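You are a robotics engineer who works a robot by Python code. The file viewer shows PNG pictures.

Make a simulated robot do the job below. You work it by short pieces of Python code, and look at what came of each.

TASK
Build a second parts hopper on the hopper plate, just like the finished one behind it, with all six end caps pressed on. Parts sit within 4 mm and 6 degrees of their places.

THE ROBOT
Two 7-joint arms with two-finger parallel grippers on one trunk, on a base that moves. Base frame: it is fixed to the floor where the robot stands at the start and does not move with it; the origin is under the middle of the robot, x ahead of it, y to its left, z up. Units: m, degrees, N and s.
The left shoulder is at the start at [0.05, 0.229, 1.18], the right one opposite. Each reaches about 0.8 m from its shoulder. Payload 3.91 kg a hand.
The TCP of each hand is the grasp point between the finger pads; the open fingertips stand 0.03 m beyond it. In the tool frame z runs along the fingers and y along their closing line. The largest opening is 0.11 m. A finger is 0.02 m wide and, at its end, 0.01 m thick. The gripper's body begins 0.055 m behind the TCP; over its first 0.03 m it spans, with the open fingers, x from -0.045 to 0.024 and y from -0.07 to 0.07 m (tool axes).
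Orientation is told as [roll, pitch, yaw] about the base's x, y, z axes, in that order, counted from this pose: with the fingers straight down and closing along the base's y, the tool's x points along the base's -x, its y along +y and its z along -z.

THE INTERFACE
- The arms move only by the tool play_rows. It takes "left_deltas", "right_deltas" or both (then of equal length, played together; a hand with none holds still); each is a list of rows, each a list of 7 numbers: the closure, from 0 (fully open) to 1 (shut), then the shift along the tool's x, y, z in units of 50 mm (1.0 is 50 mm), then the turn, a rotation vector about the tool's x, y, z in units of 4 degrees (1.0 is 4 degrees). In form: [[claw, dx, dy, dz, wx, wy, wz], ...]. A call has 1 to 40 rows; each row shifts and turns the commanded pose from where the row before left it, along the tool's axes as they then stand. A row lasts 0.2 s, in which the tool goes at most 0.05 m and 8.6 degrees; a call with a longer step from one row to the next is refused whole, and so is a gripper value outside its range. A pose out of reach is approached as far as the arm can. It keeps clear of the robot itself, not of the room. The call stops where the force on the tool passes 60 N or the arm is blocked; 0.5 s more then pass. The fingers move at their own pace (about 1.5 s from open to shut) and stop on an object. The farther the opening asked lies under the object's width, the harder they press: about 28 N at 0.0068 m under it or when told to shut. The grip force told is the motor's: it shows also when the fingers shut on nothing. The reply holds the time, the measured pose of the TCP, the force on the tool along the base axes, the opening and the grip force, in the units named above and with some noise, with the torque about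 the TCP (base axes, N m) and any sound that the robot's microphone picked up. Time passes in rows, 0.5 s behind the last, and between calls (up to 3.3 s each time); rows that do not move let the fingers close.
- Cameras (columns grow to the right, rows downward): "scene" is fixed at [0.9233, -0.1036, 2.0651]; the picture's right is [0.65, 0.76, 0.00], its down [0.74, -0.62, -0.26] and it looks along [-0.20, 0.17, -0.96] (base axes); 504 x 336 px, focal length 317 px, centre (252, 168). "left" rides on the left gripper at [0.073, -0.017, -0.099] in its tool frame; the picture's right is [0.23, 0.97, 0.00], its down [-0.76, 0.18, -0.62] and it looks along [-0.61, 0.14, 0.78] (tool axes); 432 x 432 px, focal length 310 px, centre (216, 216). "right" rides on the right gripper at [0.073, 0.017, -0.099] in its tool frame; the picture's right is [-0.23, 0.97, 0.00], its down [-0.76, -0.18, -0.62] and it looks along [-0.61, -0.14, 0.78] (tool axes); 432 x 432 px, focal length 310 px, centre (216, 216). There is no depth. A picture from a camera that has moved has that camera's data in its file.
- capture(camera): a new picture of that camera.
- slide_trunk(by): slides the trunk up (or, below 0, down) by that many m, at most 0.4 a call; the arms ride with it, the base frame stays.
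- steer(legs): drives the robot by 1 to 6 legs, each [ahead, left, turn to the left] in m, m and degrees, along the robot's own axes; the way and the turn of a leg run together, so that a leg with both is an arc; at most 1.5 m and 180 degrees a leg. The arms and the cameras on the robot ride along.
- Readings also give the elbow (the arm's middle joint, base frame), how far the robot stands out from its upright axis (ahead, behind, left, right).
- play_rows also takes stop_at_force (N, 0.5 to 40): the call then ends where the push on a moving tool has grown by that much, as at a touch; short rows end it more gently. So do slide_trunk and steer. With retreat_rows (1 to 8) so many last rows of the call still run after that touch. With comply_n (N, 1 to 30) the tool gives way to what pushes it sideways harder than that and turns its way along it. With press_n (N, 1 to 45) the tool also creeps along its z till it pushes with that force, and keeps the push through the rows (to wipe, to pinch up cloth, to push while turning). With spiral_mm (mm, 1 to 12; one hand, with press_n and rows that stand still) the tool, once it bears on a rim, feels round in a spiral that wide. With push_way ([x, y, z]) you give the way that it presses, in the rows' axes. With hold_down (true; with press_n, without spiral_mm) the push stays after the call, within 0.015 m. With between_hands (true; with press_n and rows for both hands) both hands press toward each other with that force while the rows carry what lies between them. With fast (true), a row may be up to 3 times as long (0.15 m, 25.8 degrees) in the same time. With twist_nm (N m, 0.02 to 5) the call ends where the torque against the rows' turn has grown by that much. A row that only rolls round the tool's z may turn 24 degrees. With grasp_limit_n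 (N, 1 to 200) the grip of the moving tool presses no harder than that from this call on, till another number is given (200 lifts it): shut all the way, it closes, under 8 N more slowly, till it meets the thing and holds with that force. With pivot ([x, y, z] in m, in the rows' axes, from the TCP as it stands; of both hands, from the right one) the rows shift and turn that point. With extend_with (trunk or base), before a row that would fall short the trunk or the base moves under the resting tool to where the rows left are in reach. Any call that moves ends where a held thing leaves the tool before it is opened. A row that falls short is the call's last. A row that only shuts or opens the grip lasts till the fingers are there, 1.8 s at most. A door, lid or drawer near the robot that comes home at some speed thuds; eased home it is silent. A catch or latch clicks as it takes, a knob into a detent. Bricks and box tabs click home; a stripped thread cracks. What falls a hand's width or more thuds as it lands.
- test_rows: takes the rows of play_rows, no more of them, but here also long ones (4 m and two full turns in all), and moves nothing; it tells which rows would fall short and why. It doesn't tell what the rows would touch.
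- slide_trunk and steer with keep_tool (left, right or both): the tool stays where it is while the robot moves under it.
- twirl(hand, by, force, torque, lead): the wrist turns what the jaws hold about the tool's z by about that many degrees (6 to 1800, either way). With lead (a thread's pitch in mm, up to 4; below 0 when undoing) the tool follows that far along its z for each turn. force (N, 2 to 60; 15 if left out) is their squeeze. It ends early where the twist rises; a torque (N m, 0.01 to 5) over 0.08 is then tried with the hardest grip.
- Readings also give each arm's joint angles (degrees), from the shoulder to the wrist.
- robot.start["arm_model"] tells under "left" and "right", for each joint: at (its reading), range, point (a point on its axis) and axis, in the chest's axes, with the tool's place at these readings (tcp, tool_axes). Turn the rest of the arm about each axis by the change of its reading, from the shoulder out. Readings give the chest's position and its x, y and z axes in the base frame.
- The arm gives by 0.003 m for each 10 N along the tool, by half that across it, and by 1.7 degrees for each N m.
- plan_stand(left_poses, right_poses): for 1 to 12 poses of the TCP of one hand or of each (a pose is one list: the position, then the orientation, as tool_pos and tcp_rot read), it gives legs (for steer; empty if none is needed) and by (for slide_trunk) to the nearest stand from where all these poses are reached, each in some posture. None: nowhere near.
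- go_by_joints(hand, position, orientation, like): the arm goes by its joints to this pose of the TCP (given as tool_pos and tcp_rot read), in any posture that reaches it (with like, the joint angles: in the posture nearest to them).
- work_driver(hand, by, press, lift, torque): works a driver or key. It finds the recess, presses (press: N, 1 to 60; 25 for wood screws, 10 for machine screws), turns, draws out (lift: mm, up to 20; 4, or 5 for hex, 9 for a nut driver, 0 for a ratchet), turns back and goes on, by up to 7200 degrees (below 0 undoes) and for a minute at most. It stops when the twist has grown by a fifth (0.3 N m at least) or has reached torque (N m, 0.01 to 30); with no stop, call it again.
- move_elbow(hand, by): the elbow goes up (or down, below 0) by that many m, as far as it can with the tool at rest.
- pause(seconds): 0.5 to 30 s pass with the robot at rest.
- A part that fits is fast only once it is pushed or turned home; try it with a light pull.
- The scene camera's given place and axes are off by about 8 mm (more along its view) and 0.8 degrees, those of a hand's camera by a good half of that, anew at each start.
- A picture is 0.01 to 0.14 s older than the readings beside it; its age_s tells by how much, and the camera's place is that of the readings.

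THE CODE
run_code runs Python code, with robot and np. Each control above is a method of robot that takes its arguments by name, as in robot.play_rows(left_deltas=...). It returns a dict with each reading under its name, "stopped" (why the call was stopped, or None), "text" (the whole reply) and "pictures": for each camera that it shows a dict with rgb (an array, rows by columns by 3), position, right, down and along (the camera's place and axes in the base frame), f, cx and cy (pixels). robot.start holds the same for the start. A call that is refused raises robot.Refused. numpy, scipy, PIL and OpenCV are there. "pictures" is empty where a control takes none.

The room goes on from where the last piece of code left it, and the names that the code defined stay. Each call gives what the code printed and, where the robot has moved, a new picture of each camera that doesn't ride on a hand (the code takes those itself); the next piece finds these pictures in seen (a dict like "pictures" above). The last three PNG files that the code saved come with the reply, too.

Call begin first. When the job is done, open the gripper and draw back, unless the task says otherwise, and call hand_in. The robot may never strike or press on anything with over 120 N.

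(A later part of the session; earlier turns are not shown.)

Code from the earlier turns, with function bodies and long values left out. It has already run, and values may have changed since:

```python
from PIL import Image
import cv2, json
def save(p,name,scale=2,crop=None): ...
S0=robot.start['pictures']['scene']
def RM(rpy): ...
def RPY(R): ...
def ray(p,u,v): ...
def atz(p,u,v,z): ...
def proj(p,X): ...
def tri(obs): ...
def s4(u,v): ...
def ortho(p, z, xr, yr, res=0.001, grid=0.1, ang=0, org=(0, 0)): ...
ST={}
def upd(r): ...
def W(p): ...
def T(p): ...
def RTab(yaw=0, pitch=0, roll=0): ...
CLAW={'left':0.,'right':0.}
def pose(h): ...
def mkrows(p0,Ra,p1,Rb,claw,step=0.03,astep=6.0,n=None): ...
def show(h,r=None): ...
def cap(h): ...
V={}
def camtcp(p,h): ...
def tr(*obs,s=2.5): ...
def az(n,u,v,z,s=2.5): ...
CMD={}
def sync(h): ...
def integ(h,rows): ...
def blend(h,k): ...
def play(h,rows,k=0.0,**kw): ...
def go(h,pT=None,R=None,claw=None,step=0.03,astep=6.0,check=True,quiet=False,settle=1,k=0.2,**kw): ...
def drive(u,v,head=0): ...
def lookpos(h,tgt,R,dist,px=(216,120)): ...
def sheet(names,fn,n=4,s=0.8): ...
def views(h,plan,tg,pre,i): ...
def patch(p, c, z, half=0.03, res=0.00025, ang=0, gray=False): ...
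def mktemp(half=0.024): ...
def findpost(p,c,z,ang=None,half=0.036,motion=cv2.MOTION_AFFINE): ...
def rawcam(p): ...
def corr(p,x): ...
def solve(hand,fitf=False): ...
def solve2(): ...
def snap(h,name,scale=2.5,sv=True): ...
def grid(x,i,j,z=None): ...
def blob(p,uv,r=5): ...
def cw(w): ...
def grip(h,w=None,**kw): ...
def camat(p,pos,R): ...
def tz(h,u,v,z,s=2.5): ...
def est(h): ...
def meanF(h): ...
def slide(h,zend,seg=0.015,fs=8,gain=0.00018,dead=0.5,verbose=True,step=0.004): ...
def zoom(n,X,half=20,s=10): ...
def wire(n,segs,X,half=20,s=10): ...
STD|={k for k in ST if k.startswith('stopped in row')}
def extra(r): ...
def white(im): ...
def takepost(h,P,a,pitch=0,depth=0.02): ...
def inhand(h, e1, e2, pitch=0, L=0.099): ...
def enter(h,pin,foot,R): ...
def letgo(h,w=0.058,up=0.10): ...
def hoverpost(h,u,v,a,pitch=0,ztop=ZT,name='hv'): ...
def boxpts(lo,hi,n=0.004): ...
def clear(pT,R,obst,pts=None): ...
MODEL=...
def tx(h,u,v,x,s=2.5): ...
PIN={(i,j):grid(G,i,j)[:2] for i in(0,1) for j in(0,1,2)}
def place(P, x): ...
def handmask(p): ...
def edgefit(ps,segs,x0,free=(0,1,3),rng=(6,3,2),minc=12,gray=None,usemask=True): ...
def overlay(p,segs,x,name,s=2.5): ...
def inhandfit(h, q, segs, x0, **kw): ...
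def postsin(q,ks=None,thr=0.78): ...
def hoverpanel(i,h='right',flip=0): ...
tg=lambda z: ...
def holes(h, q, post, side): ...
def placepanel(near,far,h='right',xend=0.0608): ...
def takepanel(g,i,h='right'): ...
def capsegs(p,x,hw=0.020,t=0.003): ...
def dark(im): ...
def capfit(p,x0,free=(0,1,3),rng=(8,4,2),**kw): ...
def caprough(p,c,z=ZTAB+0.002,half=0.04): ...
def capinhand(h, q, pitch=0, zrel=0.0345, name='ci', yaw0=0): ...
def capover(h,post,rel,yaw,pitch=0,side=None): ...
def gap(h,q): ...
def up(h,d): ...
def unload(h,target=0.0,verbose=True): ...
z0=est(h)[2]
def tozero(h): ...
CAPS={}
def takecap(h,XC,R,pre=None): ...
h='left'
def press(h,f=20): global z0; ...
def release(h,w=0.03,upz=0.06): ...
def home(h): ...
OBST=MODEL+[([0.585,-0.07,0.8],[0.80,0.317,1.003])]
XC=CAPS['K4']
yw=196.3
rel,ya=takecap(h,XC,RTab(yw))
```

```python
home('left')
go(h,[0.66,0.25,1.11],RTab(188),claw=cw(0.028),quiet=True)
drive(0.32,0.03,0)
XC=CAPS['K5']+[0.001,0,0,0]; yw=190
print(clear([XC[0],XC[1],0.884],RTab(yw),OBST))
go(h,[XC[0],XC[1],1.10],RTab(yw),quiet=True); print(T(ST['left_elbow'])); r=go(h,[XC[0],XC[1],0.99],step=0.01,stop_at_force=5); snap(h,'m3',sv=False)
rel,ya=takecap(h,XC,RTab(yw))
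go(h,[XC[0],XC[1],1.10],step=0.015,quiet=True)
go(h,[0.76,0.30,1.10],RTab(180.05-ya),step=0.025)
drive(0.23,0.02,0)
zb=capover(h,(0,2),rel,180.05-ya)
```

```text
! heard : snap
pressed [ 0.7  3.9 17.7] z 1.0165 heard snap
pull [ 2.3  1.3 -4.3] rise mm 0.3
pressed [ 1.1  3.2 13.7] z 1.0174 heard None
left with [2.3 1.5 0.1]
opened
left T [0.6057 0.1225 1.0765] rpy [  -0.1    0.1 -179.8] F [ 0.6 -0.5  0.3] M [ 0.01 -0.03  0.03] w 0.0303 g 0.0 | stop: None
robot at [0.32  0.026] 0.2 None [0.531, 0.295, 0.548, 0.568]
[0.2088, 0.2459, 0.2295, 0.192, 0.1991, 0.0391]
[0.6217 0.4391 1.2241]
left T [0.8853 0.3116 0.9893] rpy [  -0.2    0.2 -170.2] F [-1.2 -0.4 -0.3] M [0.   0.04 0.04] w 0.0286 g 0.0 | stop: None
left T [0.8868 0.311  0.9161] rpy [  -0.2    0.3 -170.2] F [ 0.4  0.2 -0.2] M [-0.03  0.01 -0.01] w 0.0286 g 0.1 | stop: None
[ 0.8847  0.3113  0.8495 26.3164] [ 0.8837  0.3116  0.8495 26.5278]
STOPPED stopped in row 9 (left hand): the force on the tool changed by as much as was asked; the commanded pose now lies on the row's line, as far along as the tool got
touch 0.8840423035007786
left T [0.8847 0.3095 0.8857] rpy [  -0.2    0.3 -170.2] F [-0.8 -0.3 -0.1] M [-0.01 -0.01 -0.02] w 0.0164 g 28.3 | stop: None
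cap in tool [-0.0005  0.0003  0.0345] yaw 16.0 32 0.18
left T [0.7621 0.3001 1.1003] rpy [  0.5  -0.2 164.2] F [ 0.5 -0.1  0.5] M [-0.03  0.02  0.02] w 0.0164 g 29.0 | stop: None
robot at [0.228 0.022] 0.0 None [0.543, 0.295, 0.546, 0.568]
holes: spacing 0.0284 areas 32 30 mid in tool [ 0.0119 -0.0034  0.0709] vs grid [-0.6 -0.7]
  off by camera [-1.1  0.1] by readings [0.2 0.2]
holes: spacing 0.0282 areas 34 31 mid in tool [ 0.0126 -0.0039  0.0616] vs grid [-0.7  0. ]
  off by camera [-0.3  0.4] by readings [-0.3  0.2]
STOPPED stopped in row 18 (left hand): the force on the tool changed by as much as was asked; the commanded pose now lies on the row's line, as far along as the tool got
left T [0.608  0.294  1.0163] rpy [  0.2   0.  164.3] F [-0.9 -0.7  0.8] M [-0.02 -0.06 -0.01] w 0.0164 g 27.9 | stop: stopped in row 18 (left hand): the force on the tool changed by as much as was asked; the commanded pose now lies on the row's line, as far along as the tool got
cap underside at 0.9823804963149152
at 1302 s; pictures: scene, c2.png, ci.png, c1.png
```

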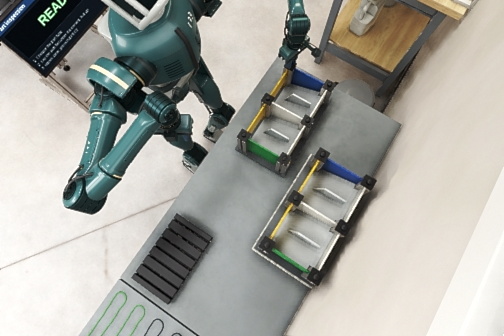

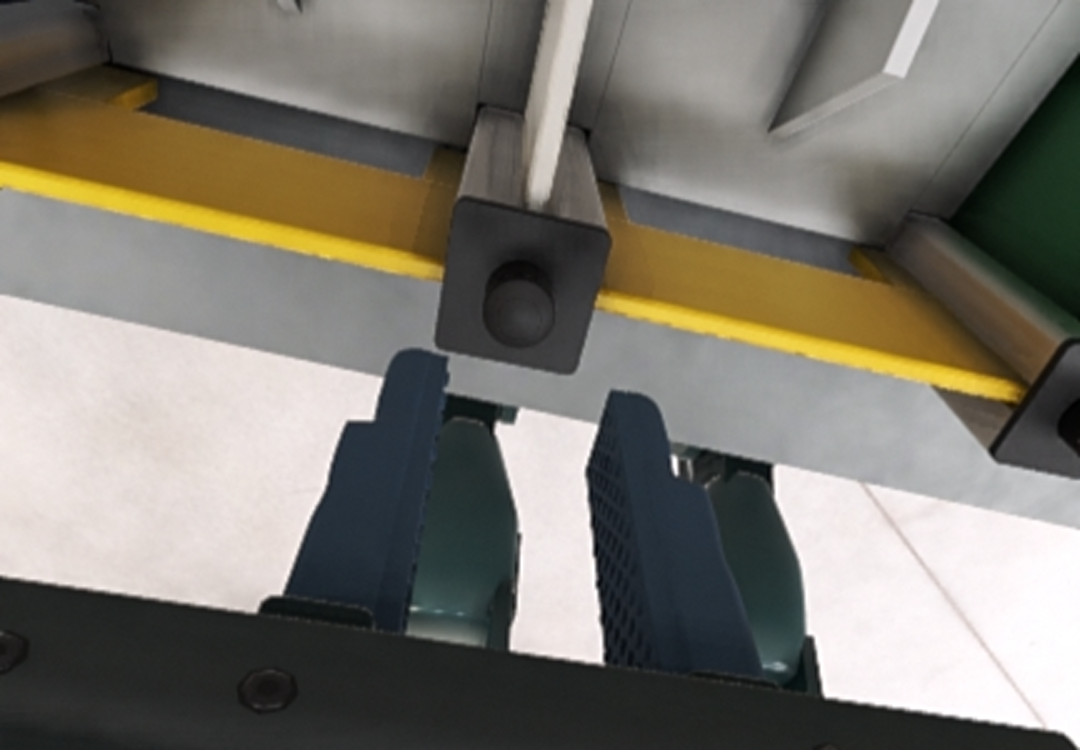

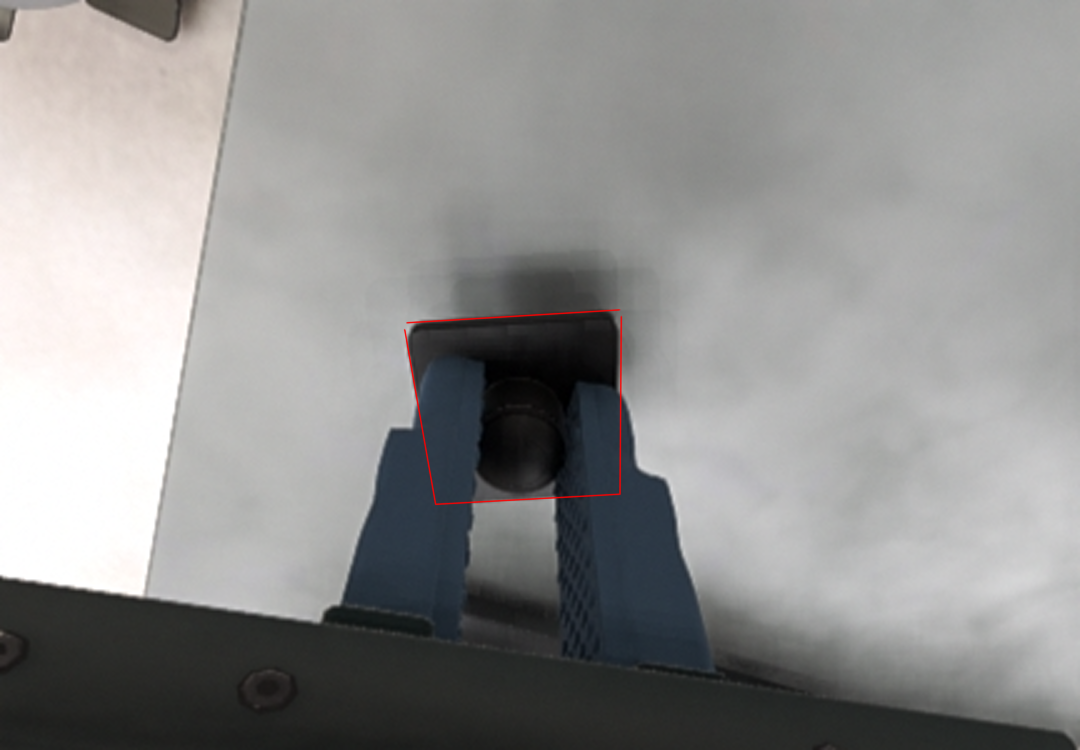

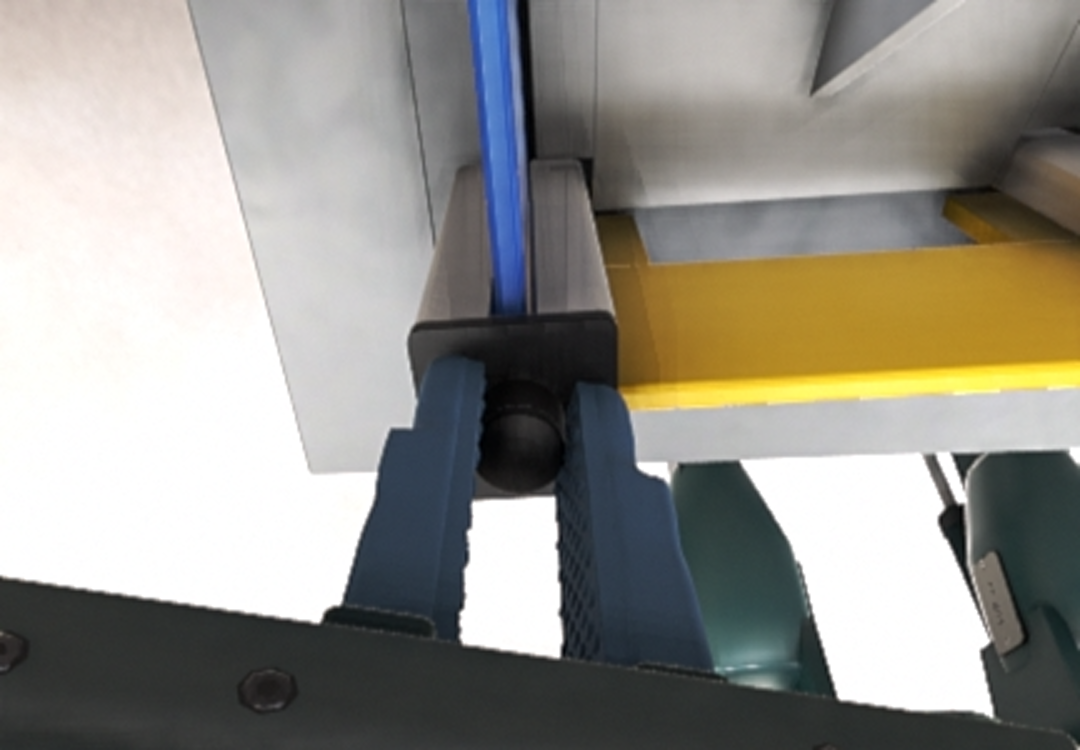

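```python
home('left')
go('left',[0.60,0.36,1.18],RTab(90),quiet=True)
h='right'
def recheck(h,post,yw=0):
    u,v=PIN[post]
    go(h,[u,v,1.08],RTab(yw),claw=cw(0.028),settle=3,k=0.4,quiet=True)
    go(h,[u,v,1.05],step=0.008,settle=3,k=0.4,stop_at_force=4,quiet=True)
    q=snap(h,'m4',sv=False); x=capfit(q,[u,v,0.9815,0],rng=(5,3,2)); print('cap at',(x[0][:2]-PIN[post])*1000,x[0][3],x[1:])
    r=go(h,[u,v,1.021],step=0.005,stop_at_force=3,settle=3,k=0,quiet=True); assert not r['stopped']
    r=go(h,[u,v,1.010],step=0.001,stop_at_force=2.5,settle=3,k=0,quiet=True); print('touch',est(h)[2])
    go(h,T(CMD[h][0])+[0,0,0.0007],k=0,quiet=True); grip(h)
    home(h)
go(h,[0.70,-0.20,1.12],RTab(0),quiet=True)
recheck(h,(1,0))
```

```text
! heard : snap
pressed [-3.1  0.4 18. ] z 1.0171 heard snap
pull [-0.3 -1.2 -5.4] rise mm -0.3
pressed [-2.5  1.1 13.4] z 1.0169 heard None
left with [-1.8 -3.4  0.9]
opened
left T [0.6081 0.2953 1.0761] rpy [  0.2   0.1 164.2] F [ 0.1 -0.1 -0.8] M [ 0.01 -0.   -0.01] w 0.0305 g 0.1 | stop: None
cap at [-0.3909  0.2269] -0.35252158656656496 (34, 0.269991601521521)
STOPPED stopped in row 10 (right hand): the force on the tool changed by as much as was asked; the commanded pose now lies on the row's line, as far along as the tool got
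touch 1.01568523918783
right T [ 0.7778 -0.0451  1.0172] rpy [-0.2 -0.3 -0.2] F [ 1.2 -0.6  2.1] M [-0.07 -0.06  0.02] w 0.0169 g 27.9 | stop: None
pressed [-0.2 -3.5 17. ] z 1.0164 heard None
pull [ 1.8 -2.5 -3.2] rise mm 0.6
pressed [ 0.5 -3.9 13. ] z 1.0171 heard None
left with [ 1.4 -3.   1.8]
opened
right T [ 0.7793 -0.0425  1.0755] rpy [-0.  -0.3 -0.2] F [ 0.8 -0.   0.3] M [0.03 0.01 0.04] w 0.03 g 0.0 | stop: None
at 1358 s; pictures: scene, c1.png, c2.png
```

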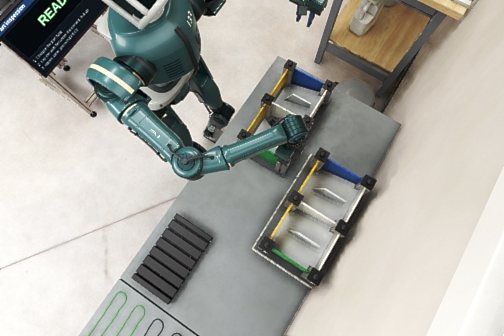

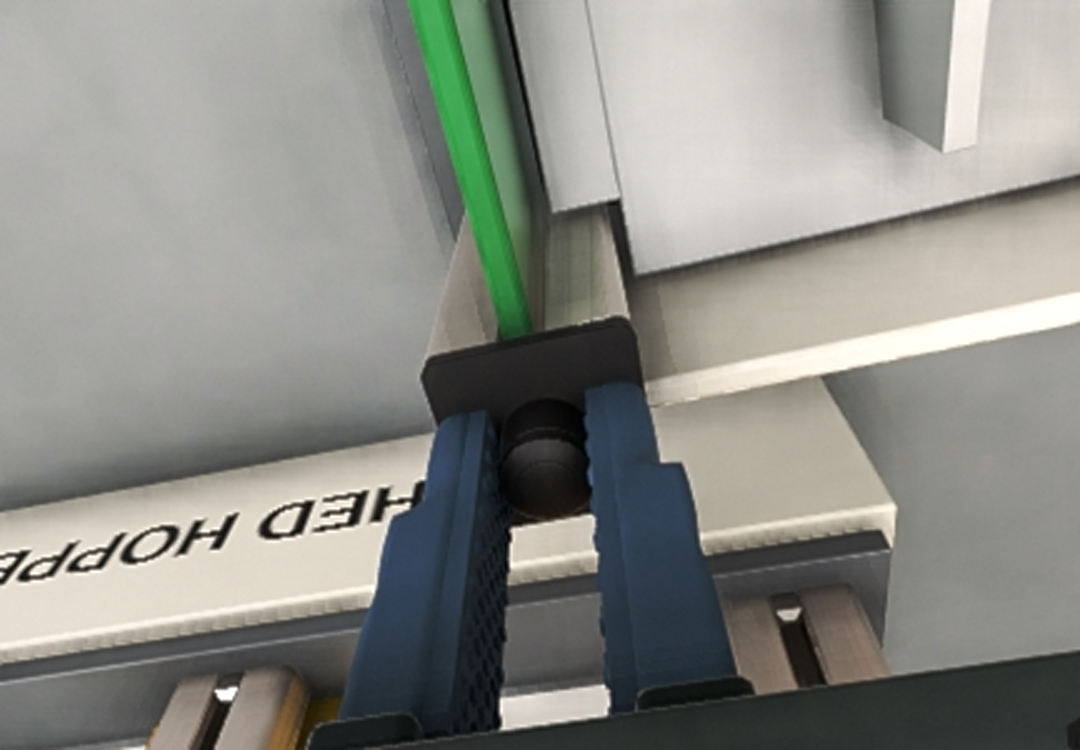

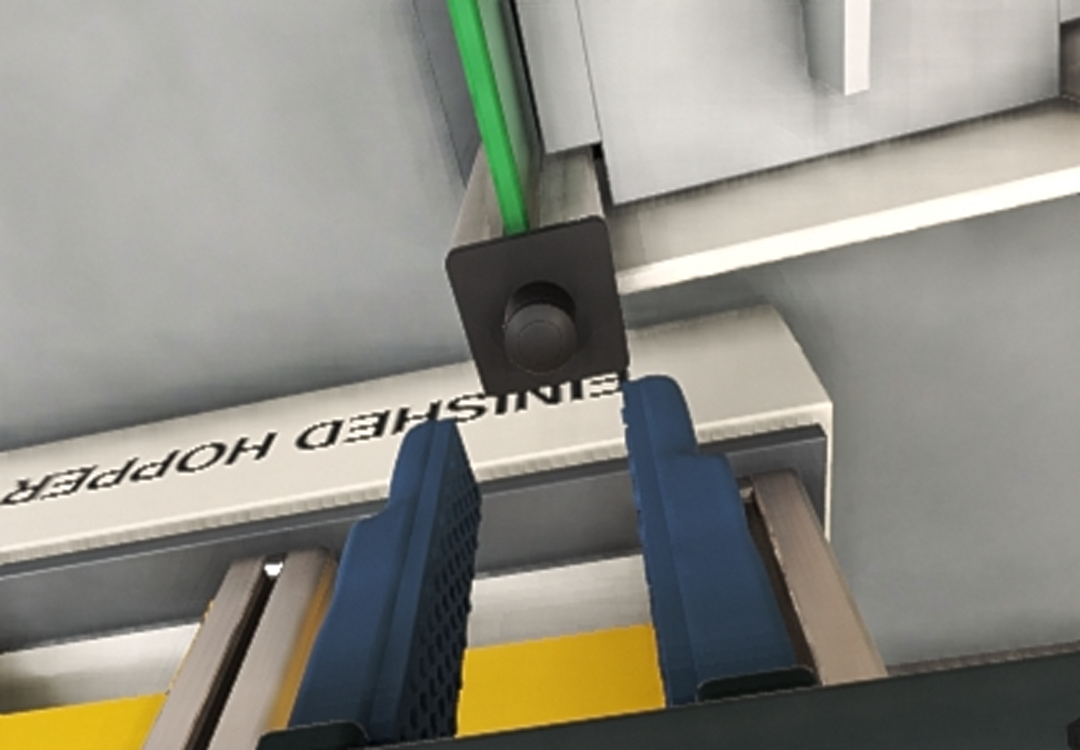

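```python
def shift(h,d):
    R=pose(h)[1]; v=R.T@W(d)/0.05
    r=upd(robot.play_rows(**{h+'_deltas':[[CLAW[h],*map(float,v),0,0,0]]+[[CLAW[h],0,0,0,0,0,0]]*4})); extra(r); return meanF(h)
def pulltest(h,post,yw=0):
    u,v=PIN[post]
    go(h,[u,v,1.07],RTab(yw),claw=cw(0.028),settle=3,k=0.4,quiet=True)
    r=go(h,[u,v,1.04],step=0.008,stop_at_force=3,settle=3,k=0.4,quiet=True); assert not r['stopped']
    r=go(h,[u,v,1.0185],step=0.004,stop_at_force=3,settle=3,k=0,quiet=True)
    grip(h); F=shift(h,[0,0,0]); 
    for it in range(4):
        if np.abs(F).max()<0.8: break
        F=shift(h,np.clip(F*[0.00012,0.00012,0.0002],-0.001,0.001))
    print('nulled',F.round(1)); a=snap(h,'t0',sv=False); tot=0
    for it in range(6):
        F=shift(h,[*(F[:2]*0.0001),0.0005]); tot+=0.0005; print('  aim up %.4f'%tot,F.round(1),round(est(h)[2],4))
        if F[2]<-3.6: break
    b=snap(h,'t1',sv=False)
    Image.fromarray(np.hstack([cv2.resize(V[n]['rgb'][70:220,150:290],None,fx=4,fy=4,interpolation=cv2.INTER_CUBIC) for n in('t0','t1')])).save('t%d%d.png'%post)
    press(h,15); F=unload(h,1.0,verbose=False); print('left with',F.round(1)); release(h)
pulltest('right',(1,0))
go('right',[0.62,-0.045,1.08],quiet=True)
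pulltest('right',(0,0))
```

```text
right T [ 0.7765 -0.0457  1.019 ] rpy [-0.   0.2  0.1] F [-1.1  1.9  0.5] M [ 0.06  0.01 -0.01] w 0.0173 g 28.2 | stop: None
nulled [-0.5  0.6  0. ]
  aim up 0.0005 [0.3 0.3 0.1] 1.0192
  aim up 0.0010 [-0.1 -0.4 -0.1] 1.0192
  aim up 0.0015 [ 1.1  2.9 -0.6] 1.0192
  aim up 0.0020 [ 2.2  2.2 -2.1] 1.0192
  aim up 0.0025 [-0.2  0.6 -3. ] 1.0192
   ! heard : pop
  aim up 0.0030 [-0.5  0.5 -0.1] 1.0223
pressed [-1.3 -1.5 13. ] z 1.019 heard None
left with [0.9 0.5 0.8]
   ! heard : snap
opened
right T [ 0.7762 -0.0472  1.078 ] rpy [-0.2  0.1  0.1] F [-0.5 -0.5 -0.4] M [-0.01 -0.02 -0.02] w 0.0302 g 0.0 | stop: None
right T [ 0.6068 -0.0453  1.0193] rpy [-0.2  0.1  0.1] F [ 0.5 -1.1  0.6] M [-0.03  0.01  0.02] w 0.0168 g 28.5 | stop: None
nulled [-0.1 -2.  -0. ]
  aim up 0.0005 [-0.1 -0.7 -2.9] 1.0194
  aim up 0.0010 [-0.6  0.1 -3.3] 1.0194
  aim up 0.0015 [-0.5 -0.1 -2.9] 1.0194
  aim up 0.0020 [-0.5  0.3 -6.1] 1.0194
pressed [-2.1 -2.2 13.6] z 1.0194 heard None
left with [-0.4 -0.8  1.8]
opened
right T [ 0.6098 -0.0462  1.0789] rpy [-0.2  0.   0.3] F [-0.3 -0.1 -0.4] M [-0.02  0.03  0.01] w 0.0299 g 0.0 | stop: None
at 1415 s; pictures: scene, t10.png, t00.png
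```

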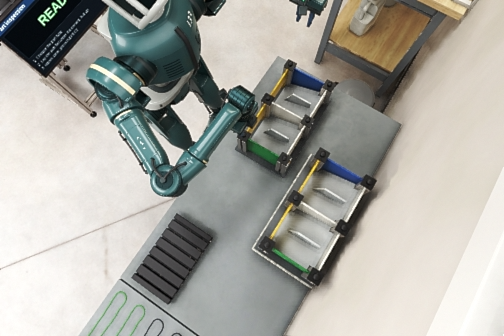

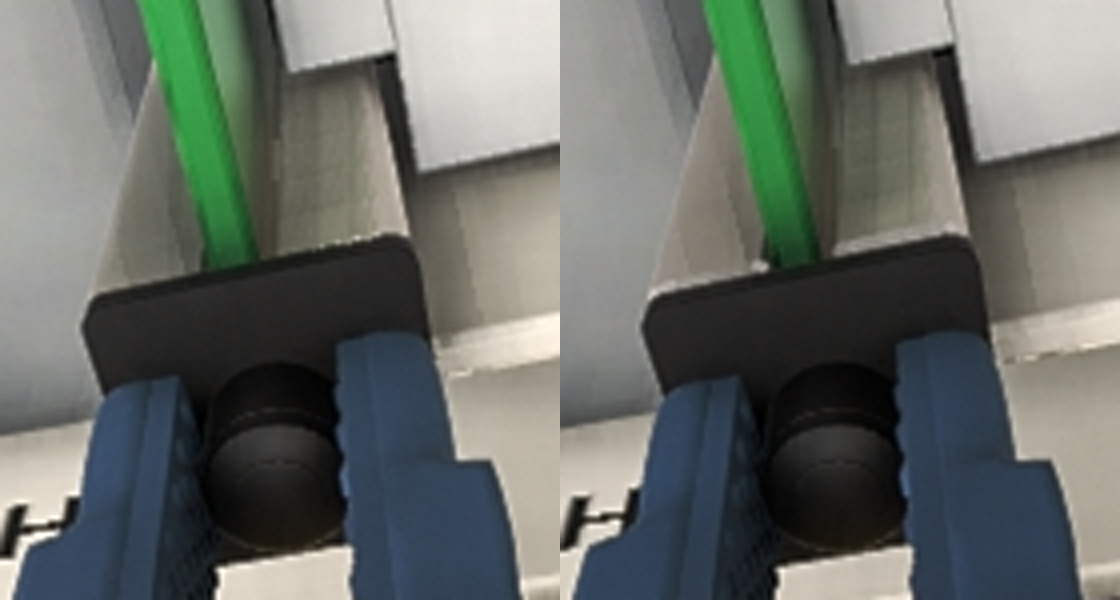

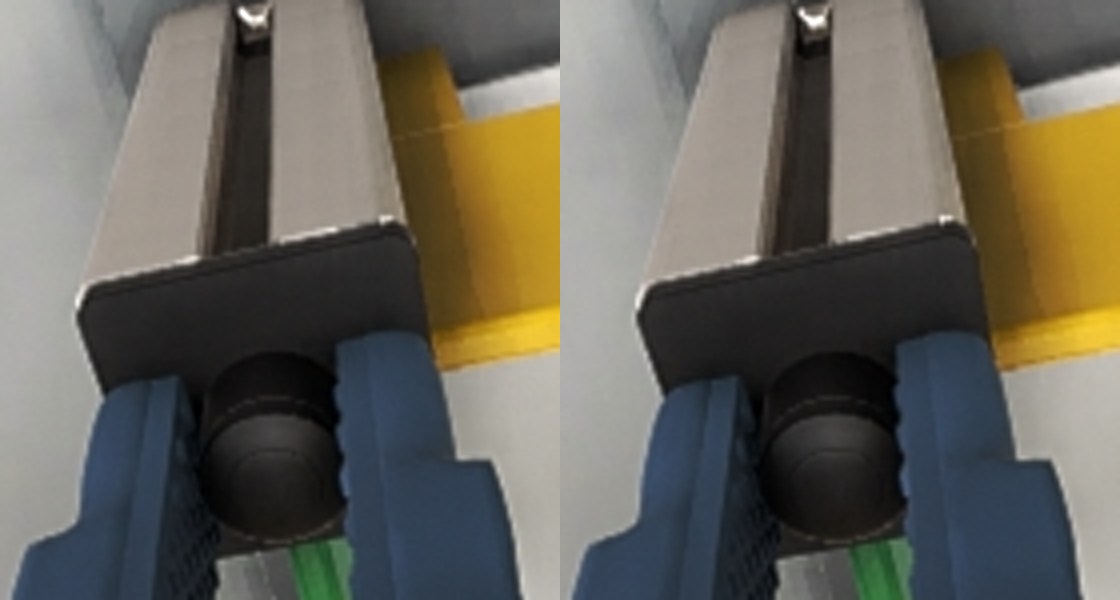

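```python
def extra(r):
    for l in r['text'].split('\n'):
        if l.startswith('heard'): print('   !',l)
    for k in r:
        if k not in STD and k!='heard' and 'mean force' not in k and not k.startswith('stopped in row'): print('   !',k,':',r[k])
def toppress(h,post,yw):
    global z0
    u,v=PIN[post]
    go(h,[u,v,1.08],RTab(yw),claw=cw(0.002),settle=5,k=0.4,quiet=True)
    r=go(h,[u,v,1.038],step=0.008,stop_at_force=3,settle=3,k=0.3,quiet=True); assert not r['stopped']
    r=go(h,[u,v,1.024],step=0.001,stop_at_force=3,settle=2,k=0,quiet=True); assert r['stopped']
    zt=est(h)[2]
    r=play(h,[[CLAW[h],0,0,0,0,0,0]]*10,press_n=24); z0=est(h)[2]; print(post,'touch %.4f'%zt,'pressed %.4f'%z0,meanF(h).round(1))
    extra(upd(robot.play_rows(**{h+'_deltas':[[CLAW[h],0,0,-0.08,0,0,0]]*4+[[CLAW[h],0,0,-0.3,0,0,0]]*3+[[CLAW[h],0,0,0,0,0,0]]*3}))); sync(h)
    go(h,[u,v,1.085],quiet=True,k=0.4)
for post in[(0,0),(1,0)]: toppress('right',post,0)
go('right',[0.58,-0.28,1.18],RTab(-30),claw=0,quiet=True)
for post in[(0,2),(1,2),(1,1),(0,1)]: toppress('left',post,0)
```

```text
STOPPED stopped in row 6 (right hand): the force on the tool changed by as much as was asked; the commanded pose now lies on the row's line, as far along as the tool got
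(0, 0) touch 1.0330 pressed 1.0324 [-2.2 -2.7 21.3]
STOPPED stopped in row 9 (right hand): the force on the tool changed by as much as was asked; the commanded pose now lies on the row's line, as far along as the tool got
(1, 0) touch 1.0318 pressed 1.0320 [-1.3 -2.4 20.3]
STOPPED stopped in row 7 (left hand): the force on the tool changed by as much as was asked; the commanded pose now lies on the row's line, as far along as the tool got
(0, 2) touch 1.0336 pressed 1.0331 [-2.1  2.4 21.5]
STOPPED stopped in row 8 (left hand): the force on the tool changed by as much as was asked; the commanded pose now lies on the row's line, as far along as the tool got
(1, 2) touch 1.0333 pressed 1.0334 [-2.3  2.4 20.3]
STOPPED stopped in row 8 (left hand): the force on the tool changed by as much as was asked; the commanded pose now lies on the row's line, as far along as the tool got
(1, 1) touch 1.0331 pressed 1.0326 [-1.4  2.4 20.6]
STOPPED stopped in row 8 (left hand): the force on the tool changed by as much as was asked; the commanded pose now lies on the row's line, as far along as the tool got
(0, 1) touch 1.0332 pressed 1.0338 [-1.6  2.9 21.3]
at 1489 s; pictures: scene
```

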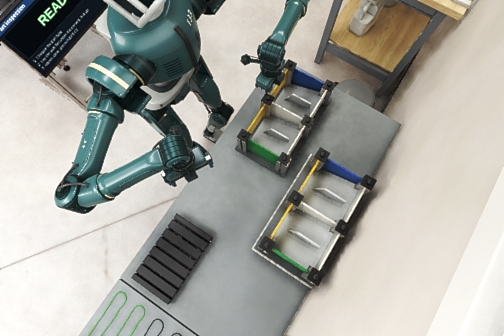

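```python
h='left'
go(h,[0.64,0.125,1.21],RTab(-10,3),claw=0,settle=5,quiet=True); q=snap(h,'z0')
go(h,[0.72,0.125,1.22],RTab(-10,3),settle=4,quiet=True); snap(h,'z1',sv=False)
go(h,[0.72,0.02,1.20],RTab(-10,3),settle=4,quiet=True); snap(h,'z2',sv=False)
go(h,[0.72,0.22,1.20],RTab(-10,3),settle=4,quiet=True); snap(h,'z3',sv=False)
go(h,[0.62,0.22,1.18],RTab(-10,3),settle=4,quiet=True); snap(h,'z4',sv=False)
go(h,[0.62,0.03,1.18],RTab(-10,3),settle=4,quiet=True); snap(h,'z5',sv=False)
for k,ns in{(0,0):['z5'],(0,1):['z5','z0'],(0,2):['z4'],(1,0):['z2'],(1,1):['z2','z1'],(1,2):['z3']}.items():
    for n in ns:
        x,m,e=capfit(V[n],[*PIN[k],0.9815,0],rng=(4,3,2)); print(k,n,((x[:2]-PIN[k])*1000).round(1),round(x[3],1),m,round(e,2))
go(h,[0.62,0.30,1.20],RTab(30,0),quiet=True)
drive(0.05,0.15)
R=RTab(-10,-20); p=lookpos(h,[0.66,0.125,0.93],R,0.46,(216,130)); print(p)
try: go(h,p,R,settle=4); snap(h,'z6')
except RuntimeError as e: print(str(e)[:300])
```

```text
(0, 0) z5 [0.3 1.9] 0.2 38 0.19
(0, 1) z5 [-1.1  1.2] 1.0 38 0.24
(0, 1) z0 [0.6 0.7] 0.2 39 0.15
(0, 2) z4 [-0.9  0.7] 0.9 33 0.18
(1, 0) z2 [ 0.5 -0.3] -1.5 39 0.33
(1, 1) z2 [ 1.5 -0.4] 0.5 40 0.31
(1, 1) z1 [-1.5  0.5] 2.0 40 0.6
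(1, 2) z3 [-0.4  0.2] -0.3 35 0.33
robot at [0.05  0.157] -0.3 None [0.441, 0.295, 0.558, 0.582]
[0.4517 0.1373 1.1997]
left T [0.4526 0.1356 1.1995] rpy [ -0.1 -20.   -9.9] F [ 0.5 -0.1  0.6] M [ 0.01 -0.03  0.01] w 0.1099 g 0.2 | stop: None
at 1509 s; pictures: scene, z0.png, z6.png
```

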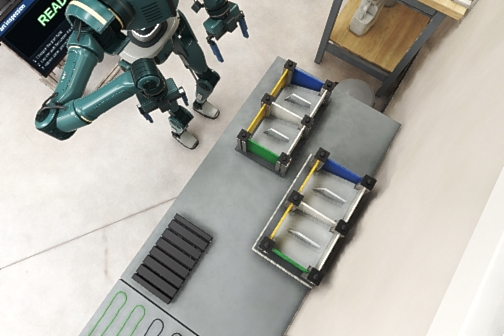

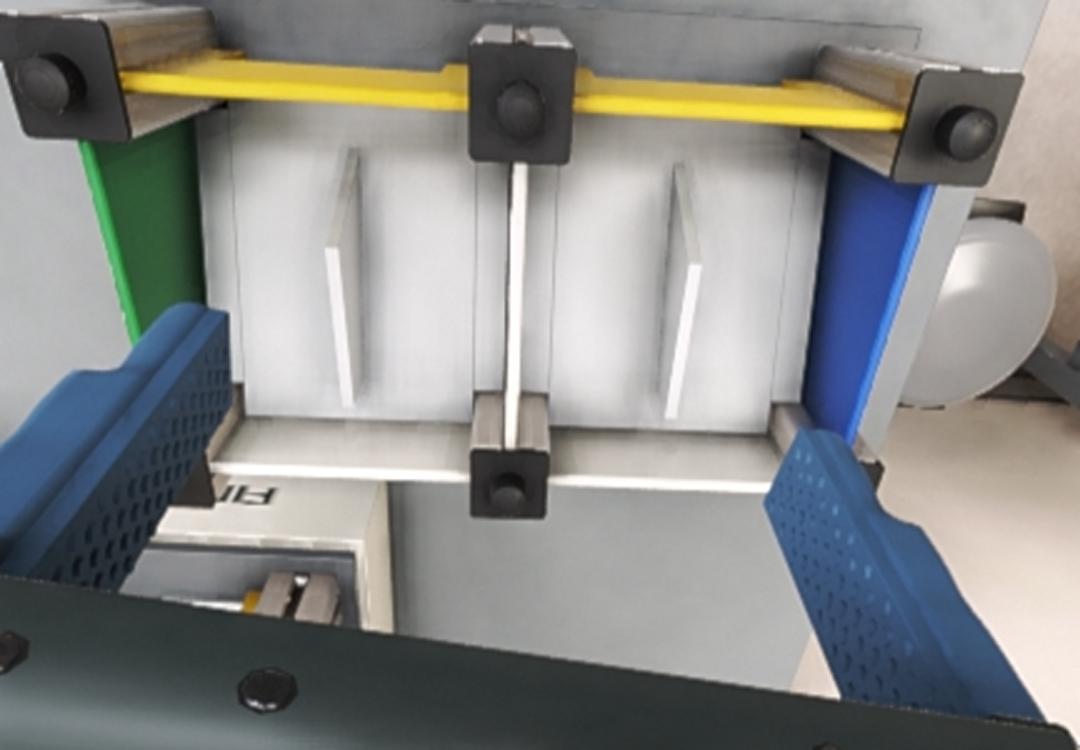

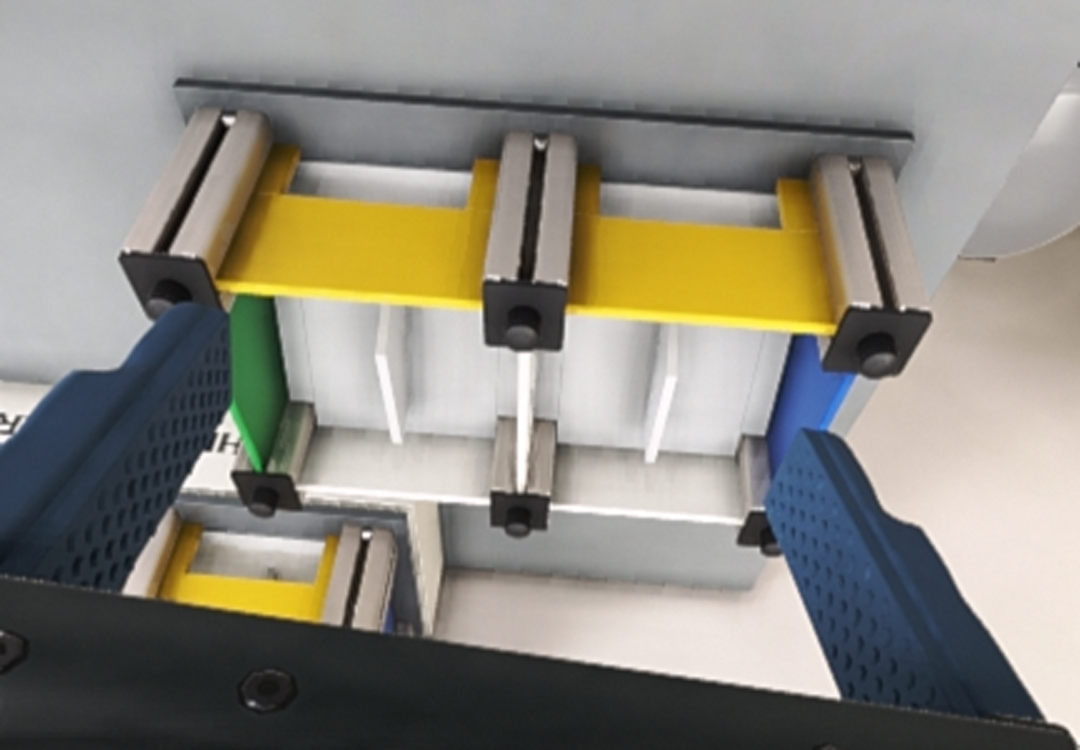

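```python
go('left',[0.42,0.36,1.18],RTab(0,0),claw=0)
upd(robot.pause(seconds=3)); extra(ST); show('right')
S2=robot.capture(camera='scene')['pictures']['scene']
Image.fromarray(np.hstack([cv2.resize(s['rgb'][30:336,100:420],None,fx=2.3,fy=2.3,interpolation=cv2.INTER_CUBIC) for s in(S0,S2)])).save('s.png')
```

```text
left T [0.421  0.3585 1.1782] rpy [-0.3  0.2  0.2] F [0.4 0.3 0.1] M [-0.01 -0.04  0.01] w 0.1099 g 0.1 | stop: None
   ! taken : 
   ! stopped in leg 1 : the robot was blocked (the scanner: something stands in the base's way); the commanded pose is now the measured one
right T [ 0.4012 -0.1534  1.18  ] rpy [  0.1   0.  -30.1] F [-0.4  1.  -0.2] M [0.   0.   0.02] w 0.1099 g 0.0 | stop: None
at 1514 s; pictures: scene, s.png
```

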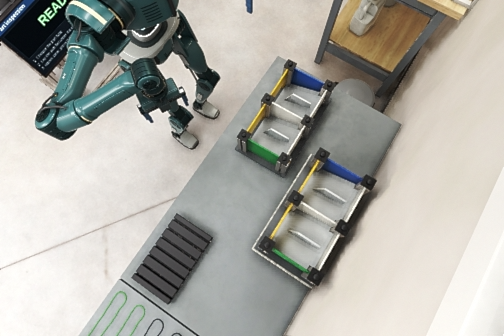

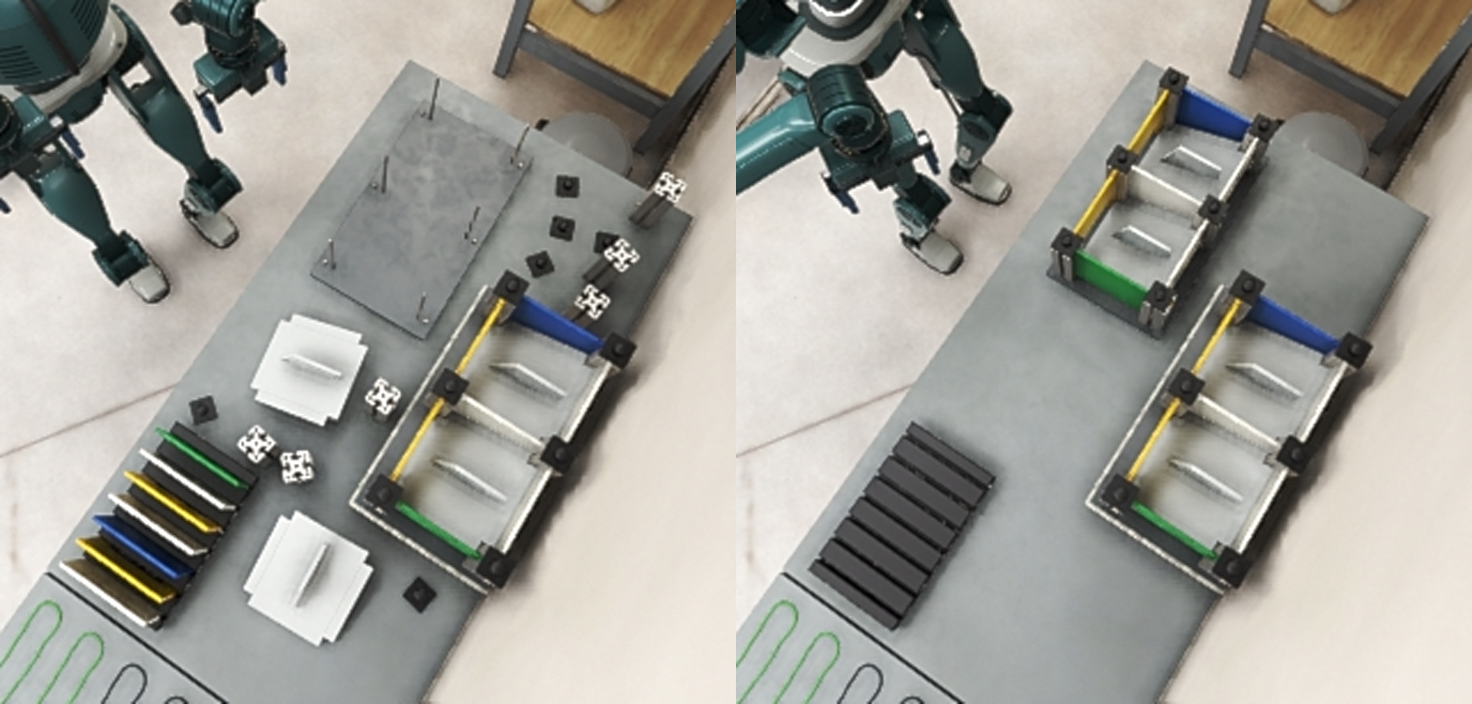

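Request:
hand_in()

```text
Handed in.
```

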